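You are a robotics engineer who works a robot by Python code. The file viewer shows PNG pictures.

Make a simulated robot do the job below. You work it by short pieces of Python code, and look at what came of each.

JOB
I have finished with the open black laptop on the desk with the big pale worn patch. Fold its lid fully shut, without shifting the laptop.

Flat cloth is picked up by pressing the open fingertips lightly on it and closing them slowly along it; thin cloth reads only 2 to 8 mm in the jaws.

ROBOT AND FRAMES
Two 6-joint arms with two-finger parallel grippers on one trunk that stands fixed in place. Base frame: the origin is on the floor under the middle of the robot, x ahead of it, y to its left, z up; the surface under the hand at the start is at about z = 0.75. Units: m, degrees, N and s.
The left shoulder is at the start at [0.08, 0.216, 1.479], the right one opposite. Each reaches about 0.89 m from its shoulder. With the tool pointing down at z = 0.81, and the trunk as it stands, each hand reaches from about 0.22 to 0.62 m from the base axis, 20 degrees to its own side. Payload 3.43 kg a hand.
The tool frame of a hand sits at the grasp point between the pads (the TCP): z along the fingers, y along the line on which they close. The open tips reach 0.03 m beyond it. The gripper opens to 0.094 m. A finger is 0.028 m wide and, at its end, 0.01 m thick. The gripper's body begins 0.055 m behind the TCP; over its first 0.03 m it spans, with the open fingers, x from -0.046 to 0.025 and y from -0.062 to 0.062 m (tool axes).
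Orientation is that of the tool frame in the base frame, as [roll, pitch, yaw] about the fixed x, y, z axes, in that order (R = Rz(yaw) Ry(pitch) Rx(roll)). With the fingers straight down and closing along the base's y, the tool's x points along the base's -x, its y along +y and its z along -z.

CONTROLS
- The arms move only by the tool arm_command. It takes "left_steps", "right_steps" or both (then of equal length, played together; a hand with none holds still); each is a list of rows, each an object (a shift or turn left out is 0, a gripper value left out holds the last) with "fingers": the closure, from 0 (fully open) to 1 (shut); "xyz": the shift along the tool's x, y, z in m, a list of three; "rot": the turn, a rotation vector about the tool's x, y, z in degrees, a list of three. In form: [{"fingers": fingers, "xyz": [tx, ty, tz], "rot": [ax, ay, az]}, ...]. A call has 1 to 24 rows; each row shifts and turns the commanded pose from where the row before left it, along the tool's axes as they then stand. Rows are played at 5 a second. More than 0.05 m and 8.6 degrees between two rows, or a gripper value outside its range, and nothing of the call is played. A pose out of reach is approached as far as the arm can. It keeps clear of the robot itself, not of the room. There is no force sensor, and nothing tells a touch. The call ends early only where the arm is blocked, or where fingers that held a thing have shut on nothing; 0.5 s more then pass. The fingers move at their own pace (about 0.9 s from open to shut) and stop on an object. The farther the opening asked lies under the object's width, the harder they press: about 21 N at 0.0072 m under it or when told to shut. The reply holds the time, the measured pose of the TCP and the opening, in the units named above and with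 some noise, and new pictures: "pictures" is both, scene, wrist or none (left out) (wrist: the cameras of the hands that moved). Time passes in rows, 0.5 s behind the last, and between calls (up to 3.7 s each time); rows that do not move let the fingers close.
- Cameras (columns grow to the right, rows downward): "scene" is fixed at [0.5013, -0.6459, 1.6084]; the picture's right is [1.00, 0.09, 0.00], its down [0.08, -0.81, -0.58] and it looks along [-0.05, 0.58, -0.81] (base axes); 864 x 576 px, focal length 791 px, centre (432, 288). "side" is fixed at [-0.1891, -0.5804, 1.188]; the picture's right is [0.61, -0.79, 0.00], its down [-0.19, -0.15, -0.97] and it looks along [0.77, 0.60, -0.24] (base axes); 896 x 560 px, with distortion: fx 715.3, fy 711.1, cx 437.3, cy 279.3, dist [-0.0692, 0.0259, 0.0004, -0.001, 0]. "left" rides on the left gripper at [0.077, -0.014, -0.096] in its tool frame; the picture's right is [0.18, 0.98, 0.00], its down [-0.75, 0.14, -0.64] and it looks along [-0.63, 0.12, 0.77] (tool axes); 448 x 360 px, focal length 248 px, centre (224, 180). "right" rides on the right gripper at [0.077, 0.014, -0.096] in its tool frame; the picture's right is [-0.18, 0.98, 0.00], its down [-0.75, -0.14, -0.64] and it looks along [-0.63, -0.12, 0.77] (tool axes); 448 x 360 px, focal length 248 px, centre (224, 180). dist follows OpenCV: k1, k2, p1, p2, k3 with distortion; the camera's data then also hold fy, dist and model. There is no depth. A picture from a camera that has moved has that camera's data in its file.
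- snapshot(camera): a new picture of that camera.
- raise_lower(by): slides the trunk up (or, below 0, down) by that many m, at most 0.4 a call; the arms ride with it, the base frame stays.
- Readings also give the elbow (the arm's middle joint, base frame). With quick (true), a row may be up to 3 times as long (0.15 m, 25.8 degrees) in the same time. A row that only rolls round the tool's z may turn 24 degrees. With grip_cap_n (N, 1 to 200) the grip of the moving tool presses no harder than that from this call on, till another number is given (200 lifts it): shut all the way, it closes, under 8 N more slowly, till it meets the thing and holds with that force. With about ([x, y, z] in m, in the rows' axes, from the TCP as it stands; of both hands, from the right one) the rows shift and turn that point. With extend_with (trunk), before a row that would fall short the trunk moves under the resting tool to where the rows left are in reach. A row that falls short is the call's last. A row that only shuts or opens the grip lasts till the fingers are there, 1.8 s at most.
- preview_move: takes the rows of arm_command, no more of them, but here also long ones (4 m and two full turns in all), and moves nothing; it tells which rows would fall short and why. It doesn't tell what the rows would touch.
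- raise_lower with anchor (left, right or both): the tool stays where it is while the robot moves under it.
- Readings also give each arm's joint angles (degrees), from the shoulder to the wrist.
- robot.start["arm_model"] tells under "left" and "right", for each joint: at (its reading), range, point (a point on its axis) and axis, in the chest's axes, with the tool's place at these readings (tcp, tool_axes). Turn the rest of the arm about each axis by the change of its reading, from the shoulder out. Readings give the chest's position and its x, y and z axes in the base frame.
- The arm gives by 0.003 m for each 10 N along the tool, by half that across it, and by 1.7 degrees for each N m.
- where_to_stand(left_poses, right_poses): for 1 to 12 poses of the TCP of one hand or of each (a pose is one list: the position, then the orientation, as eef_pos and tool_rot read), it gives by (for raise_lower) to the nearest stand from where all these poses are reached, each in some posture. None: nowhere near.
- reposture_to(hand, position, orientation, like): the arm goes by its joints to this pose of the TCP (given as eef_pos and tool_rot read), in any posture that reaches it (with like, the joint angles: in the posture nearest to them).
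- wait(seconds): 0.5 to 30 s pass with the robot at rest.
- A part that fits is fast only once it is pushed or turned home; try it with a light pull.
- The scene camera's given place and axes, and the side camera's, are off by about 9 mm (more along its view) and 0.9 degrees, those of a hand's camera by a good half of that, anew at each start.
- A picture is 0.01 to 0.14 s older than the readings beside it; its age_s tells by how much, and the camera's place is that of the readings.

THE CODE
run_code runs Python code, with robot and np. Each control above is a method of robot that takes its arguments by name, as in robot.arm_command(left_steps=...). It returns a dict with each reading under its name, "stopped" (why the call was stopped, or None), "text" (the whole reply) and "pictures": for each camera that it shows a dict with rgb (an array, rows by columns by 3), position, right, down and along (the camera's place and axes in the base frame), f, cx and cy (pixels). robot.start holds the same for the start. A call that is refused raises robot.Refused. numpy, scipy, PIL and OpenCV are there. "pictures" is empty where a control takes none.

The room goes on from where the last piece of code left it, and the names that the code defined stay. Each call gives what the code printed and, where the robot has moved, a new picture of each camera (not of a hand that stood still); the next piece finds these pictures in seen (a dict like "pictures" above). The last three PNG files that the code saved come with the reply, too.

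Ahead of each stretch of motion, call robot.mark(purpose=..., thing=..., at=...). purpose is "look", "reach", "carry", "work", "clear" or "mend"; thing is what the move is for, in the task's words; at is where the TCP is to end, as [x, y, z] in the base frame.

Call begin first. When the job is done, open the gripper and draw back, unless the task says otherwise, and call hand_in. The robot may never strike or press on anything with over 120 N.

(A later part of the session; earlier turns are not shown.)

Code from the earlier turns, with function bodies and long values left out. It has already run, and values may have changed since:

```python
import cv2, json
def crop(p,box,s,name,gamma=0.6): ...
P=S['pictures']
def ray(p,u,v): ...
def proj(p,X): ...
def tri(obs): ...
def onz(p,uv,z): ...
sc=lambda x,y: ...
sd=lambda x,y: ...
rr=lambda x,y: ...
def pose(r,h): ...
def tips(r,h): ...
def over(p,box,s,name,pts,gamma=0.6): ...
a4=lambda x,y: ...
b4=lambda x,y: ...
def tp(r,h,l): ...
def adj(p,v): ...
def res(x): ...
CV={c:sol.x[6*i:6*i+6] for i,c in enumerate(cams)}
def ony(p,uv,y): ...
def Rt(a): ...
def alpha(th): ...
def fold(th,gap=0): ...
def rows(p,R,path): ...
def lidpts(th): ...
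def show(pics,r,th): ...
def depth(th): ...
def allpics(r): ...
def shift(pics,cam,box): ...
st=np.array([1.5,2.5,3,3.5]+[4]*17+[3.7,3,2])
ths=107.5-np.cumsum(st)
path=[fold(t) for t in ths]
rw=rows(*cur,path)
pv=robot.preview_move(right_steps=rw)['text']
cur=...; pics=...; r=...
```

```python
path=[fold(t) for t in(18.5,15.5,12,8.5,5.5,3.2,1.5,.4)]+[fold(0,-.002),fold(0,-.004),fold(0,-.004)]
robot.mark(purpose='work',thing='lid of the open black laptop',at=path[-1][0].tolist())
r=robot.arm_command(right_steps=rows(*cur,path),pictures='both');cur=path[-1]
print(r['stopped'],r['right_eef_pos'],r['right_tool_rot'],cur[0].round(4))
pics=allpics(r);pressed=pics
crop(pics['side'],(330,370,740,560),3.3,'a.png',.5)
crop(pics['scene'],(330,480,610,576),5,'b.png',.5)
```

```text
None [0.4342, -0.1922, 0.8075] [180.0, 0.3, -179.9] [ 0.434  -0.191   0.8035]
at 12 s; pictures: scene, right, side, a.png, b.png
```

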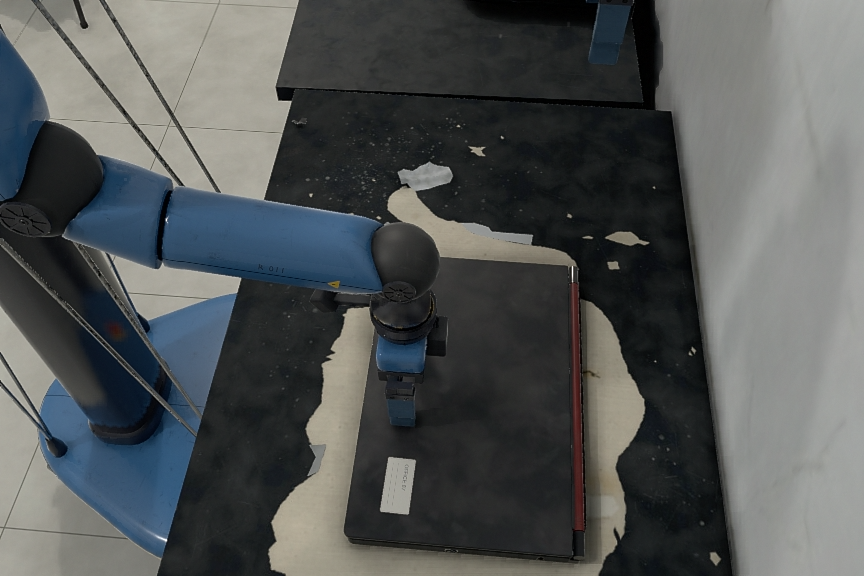

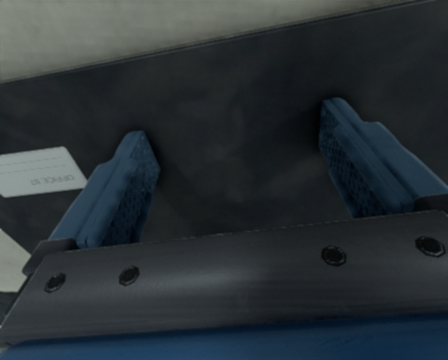

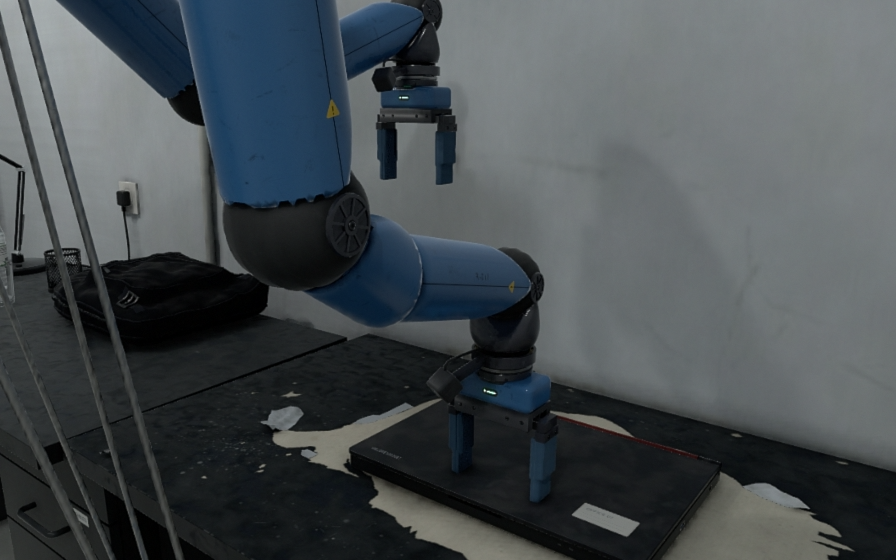

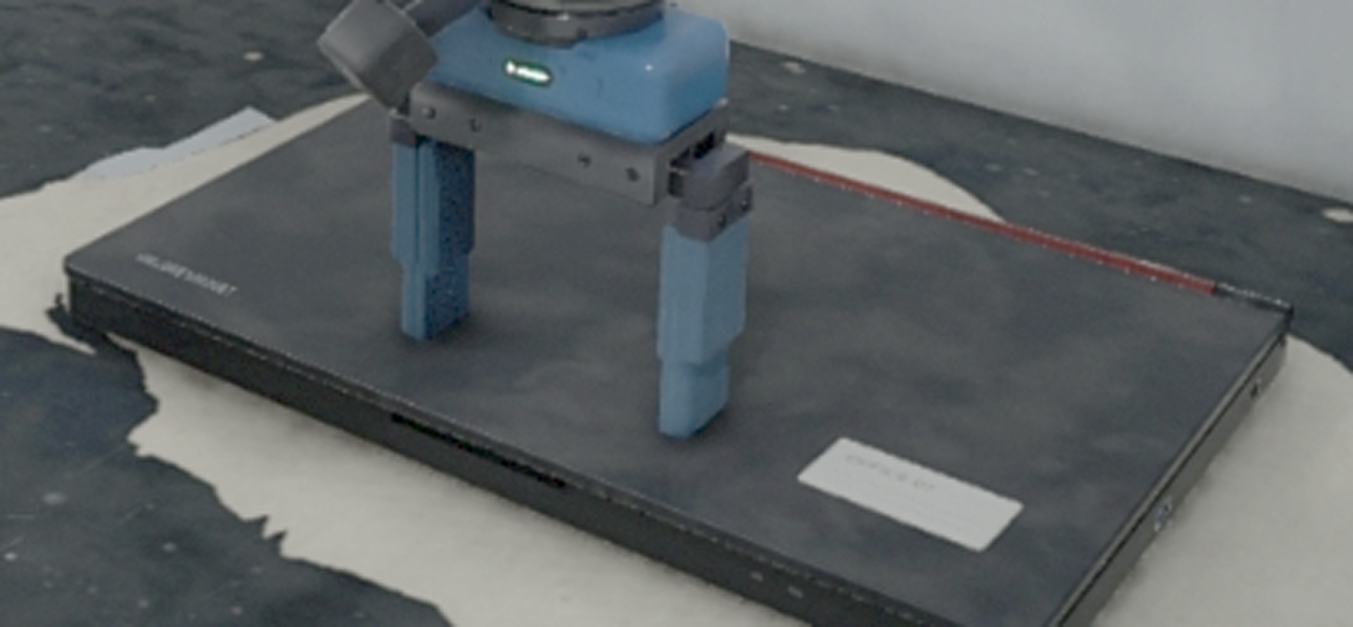

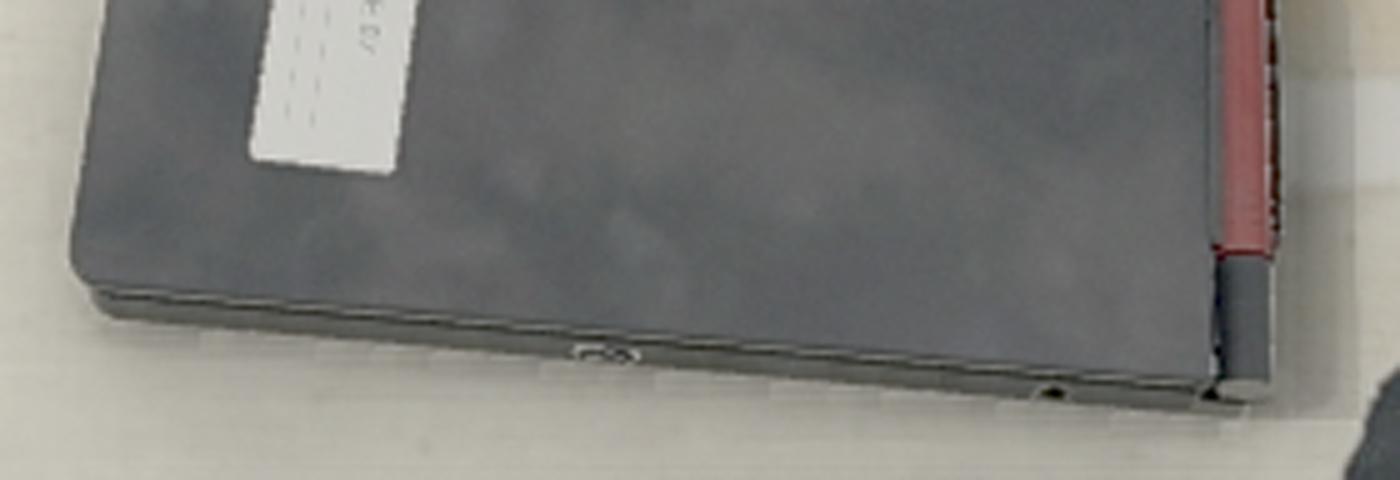

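```python
path=[(cur[0]+np.array([0,0,d]),cur[1]) for d in(.006,.02,.045,.08,.115,.14,.15)]
robot.mark(purpose='clear',thing='lid of the black laptop',at=path[-1][0].tolist())
r=robot.arm_command(right_steps=rows(*cur,path),pictures='both');cur=path[-1]
print(r['stopped'],r['right_eef_pos'],r['right_tool_rot'],r['right_gripper_width'])
```

```text
None [0.4339, -0.1922, 0.9558] [-179.9, 0.2, -180.0] 0.0942
at 13 s; pictures: scene, right, side
```

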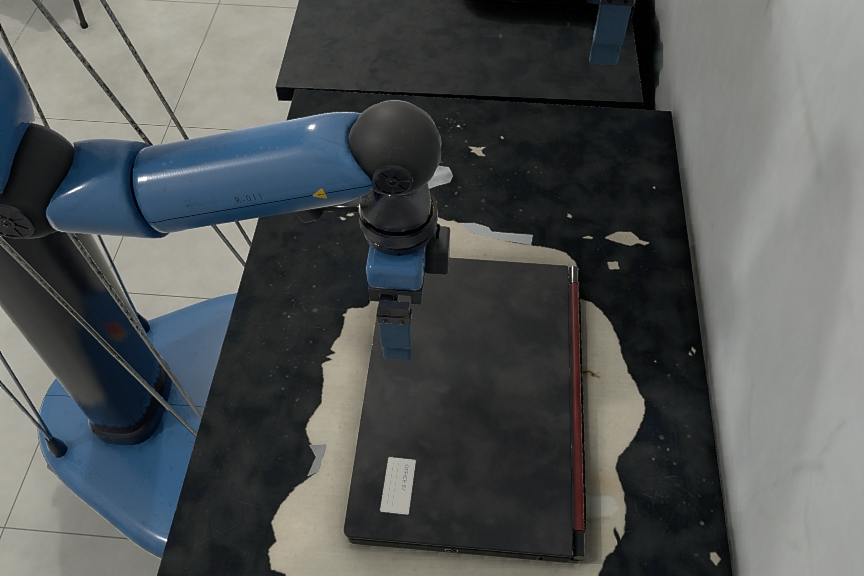

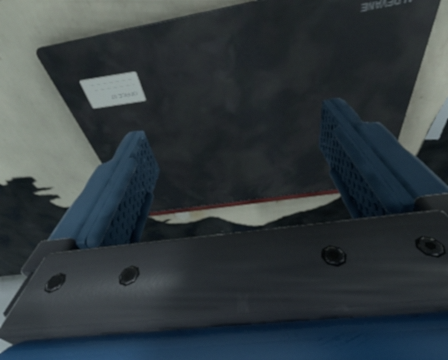

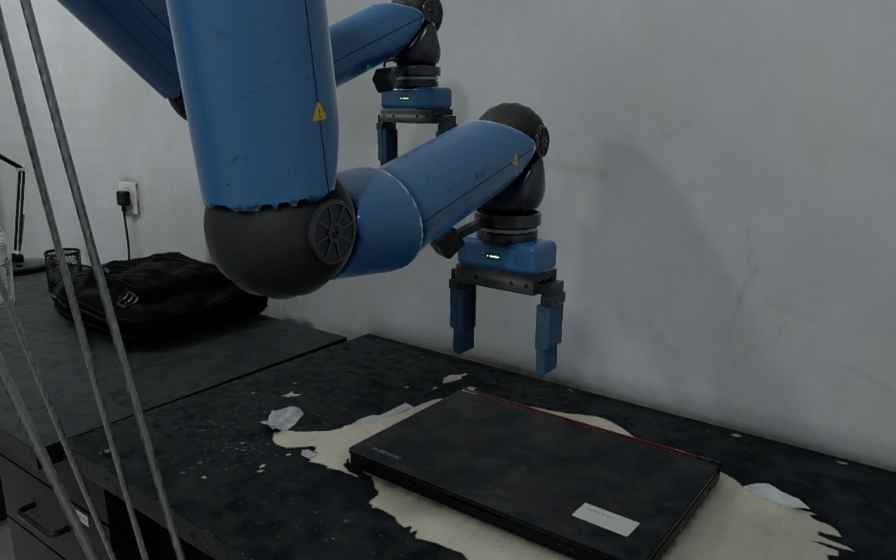

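```python
def sub(A,B,cam,box):
    x0,y0,x1,y1=box
    g=lambda p:cv2.cvtColor(p[cam]['rgb'],cv2.COLOR_RGB2GRAY).astype(np.float32)[y0:y1,x0:x1]
    c,W=cv2.findTransformECC(g(A),g(B),np.eye(2,3,dtype=np.float32),cv2.MOTION_TRANSLATION)
    return W[:,2].round(2),round(c,3)
print('lid label vs pressed',sub(pressed,seen,'side',(566,498,645,542)),sub(pressed,seen,'scene',(372,450,424,520)))
print('base vs start',sub(P,seen,'scene',(430,547,555,566)),sub(P,seen,'side',(345,462,420,500)))
crop(seen['side'],(330,370,740,560),3.3,'a.png',.5)
crop(seen['scene'],(330,240,610,576),3,'b.png',.5)
```

```text
lid label vs pressed (array([-0.05, -0.03], dtype=float32), 1.0) (array([ 0.04, -0.08], dtype=float32), 0.999)
base vs start (array([-0.16, -0.02], dtype=float32), 0.996) (array([ 0.04, -0.01], dtype=float32), 0.982)
at 13 s; pictures: a.png, b.png
```

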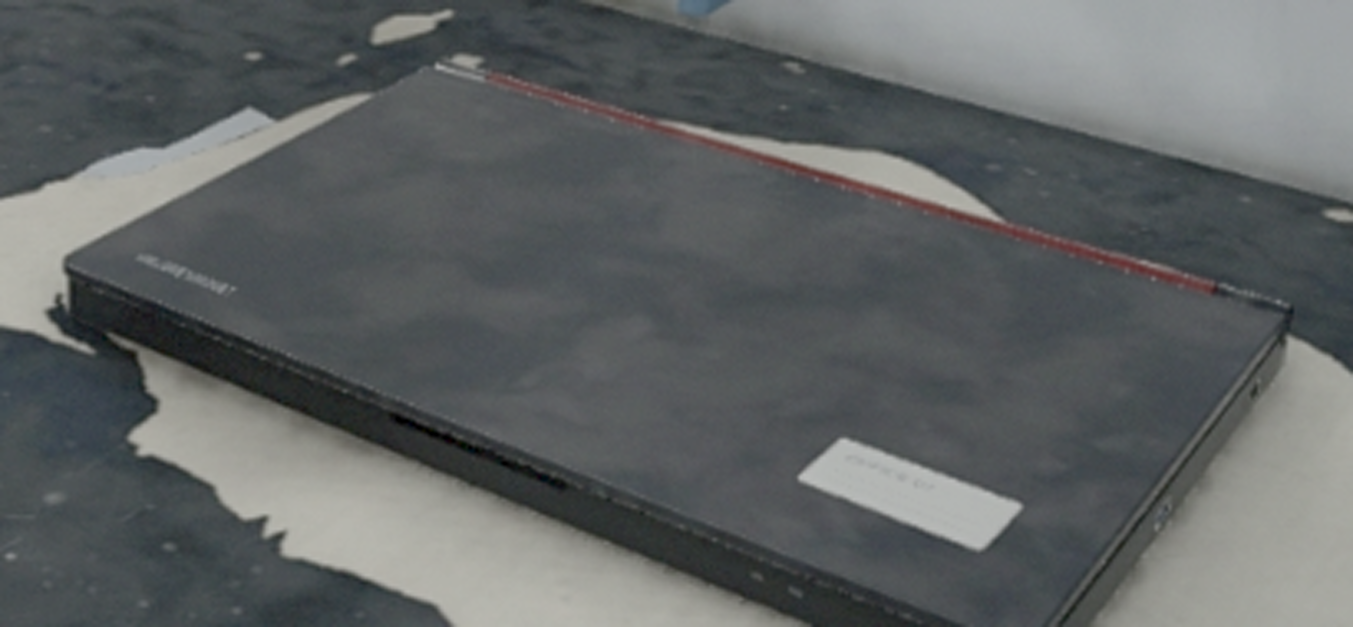

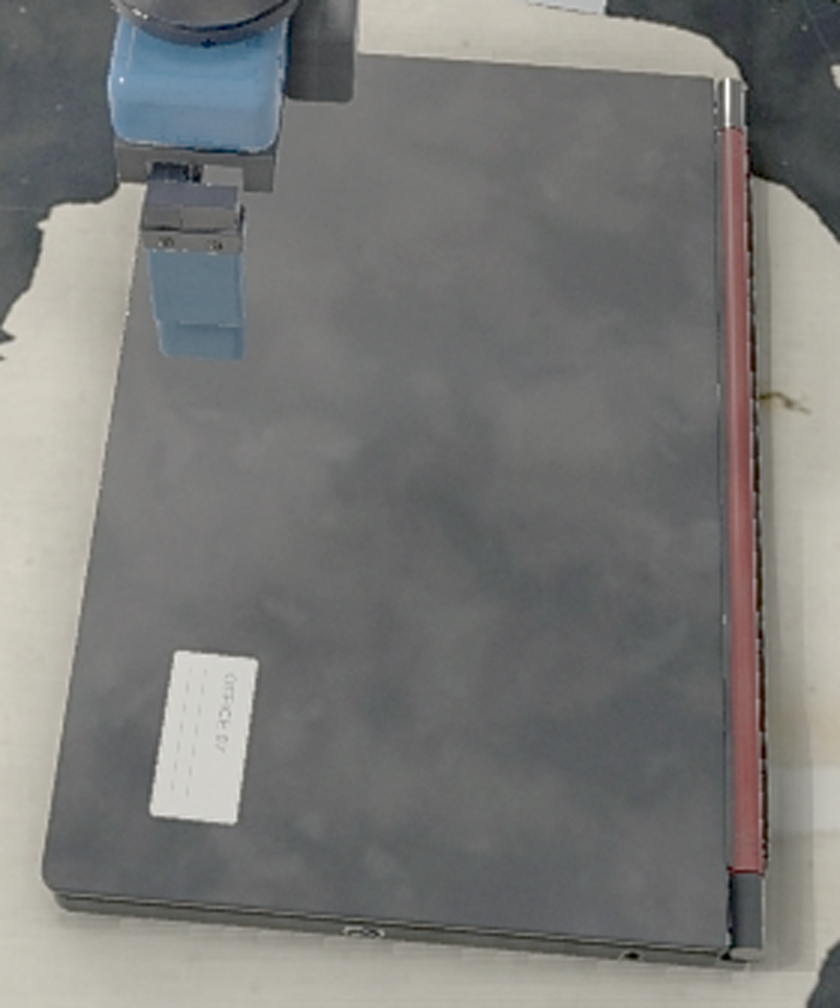

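Request:
hand_in()

```text
Handed in.
```

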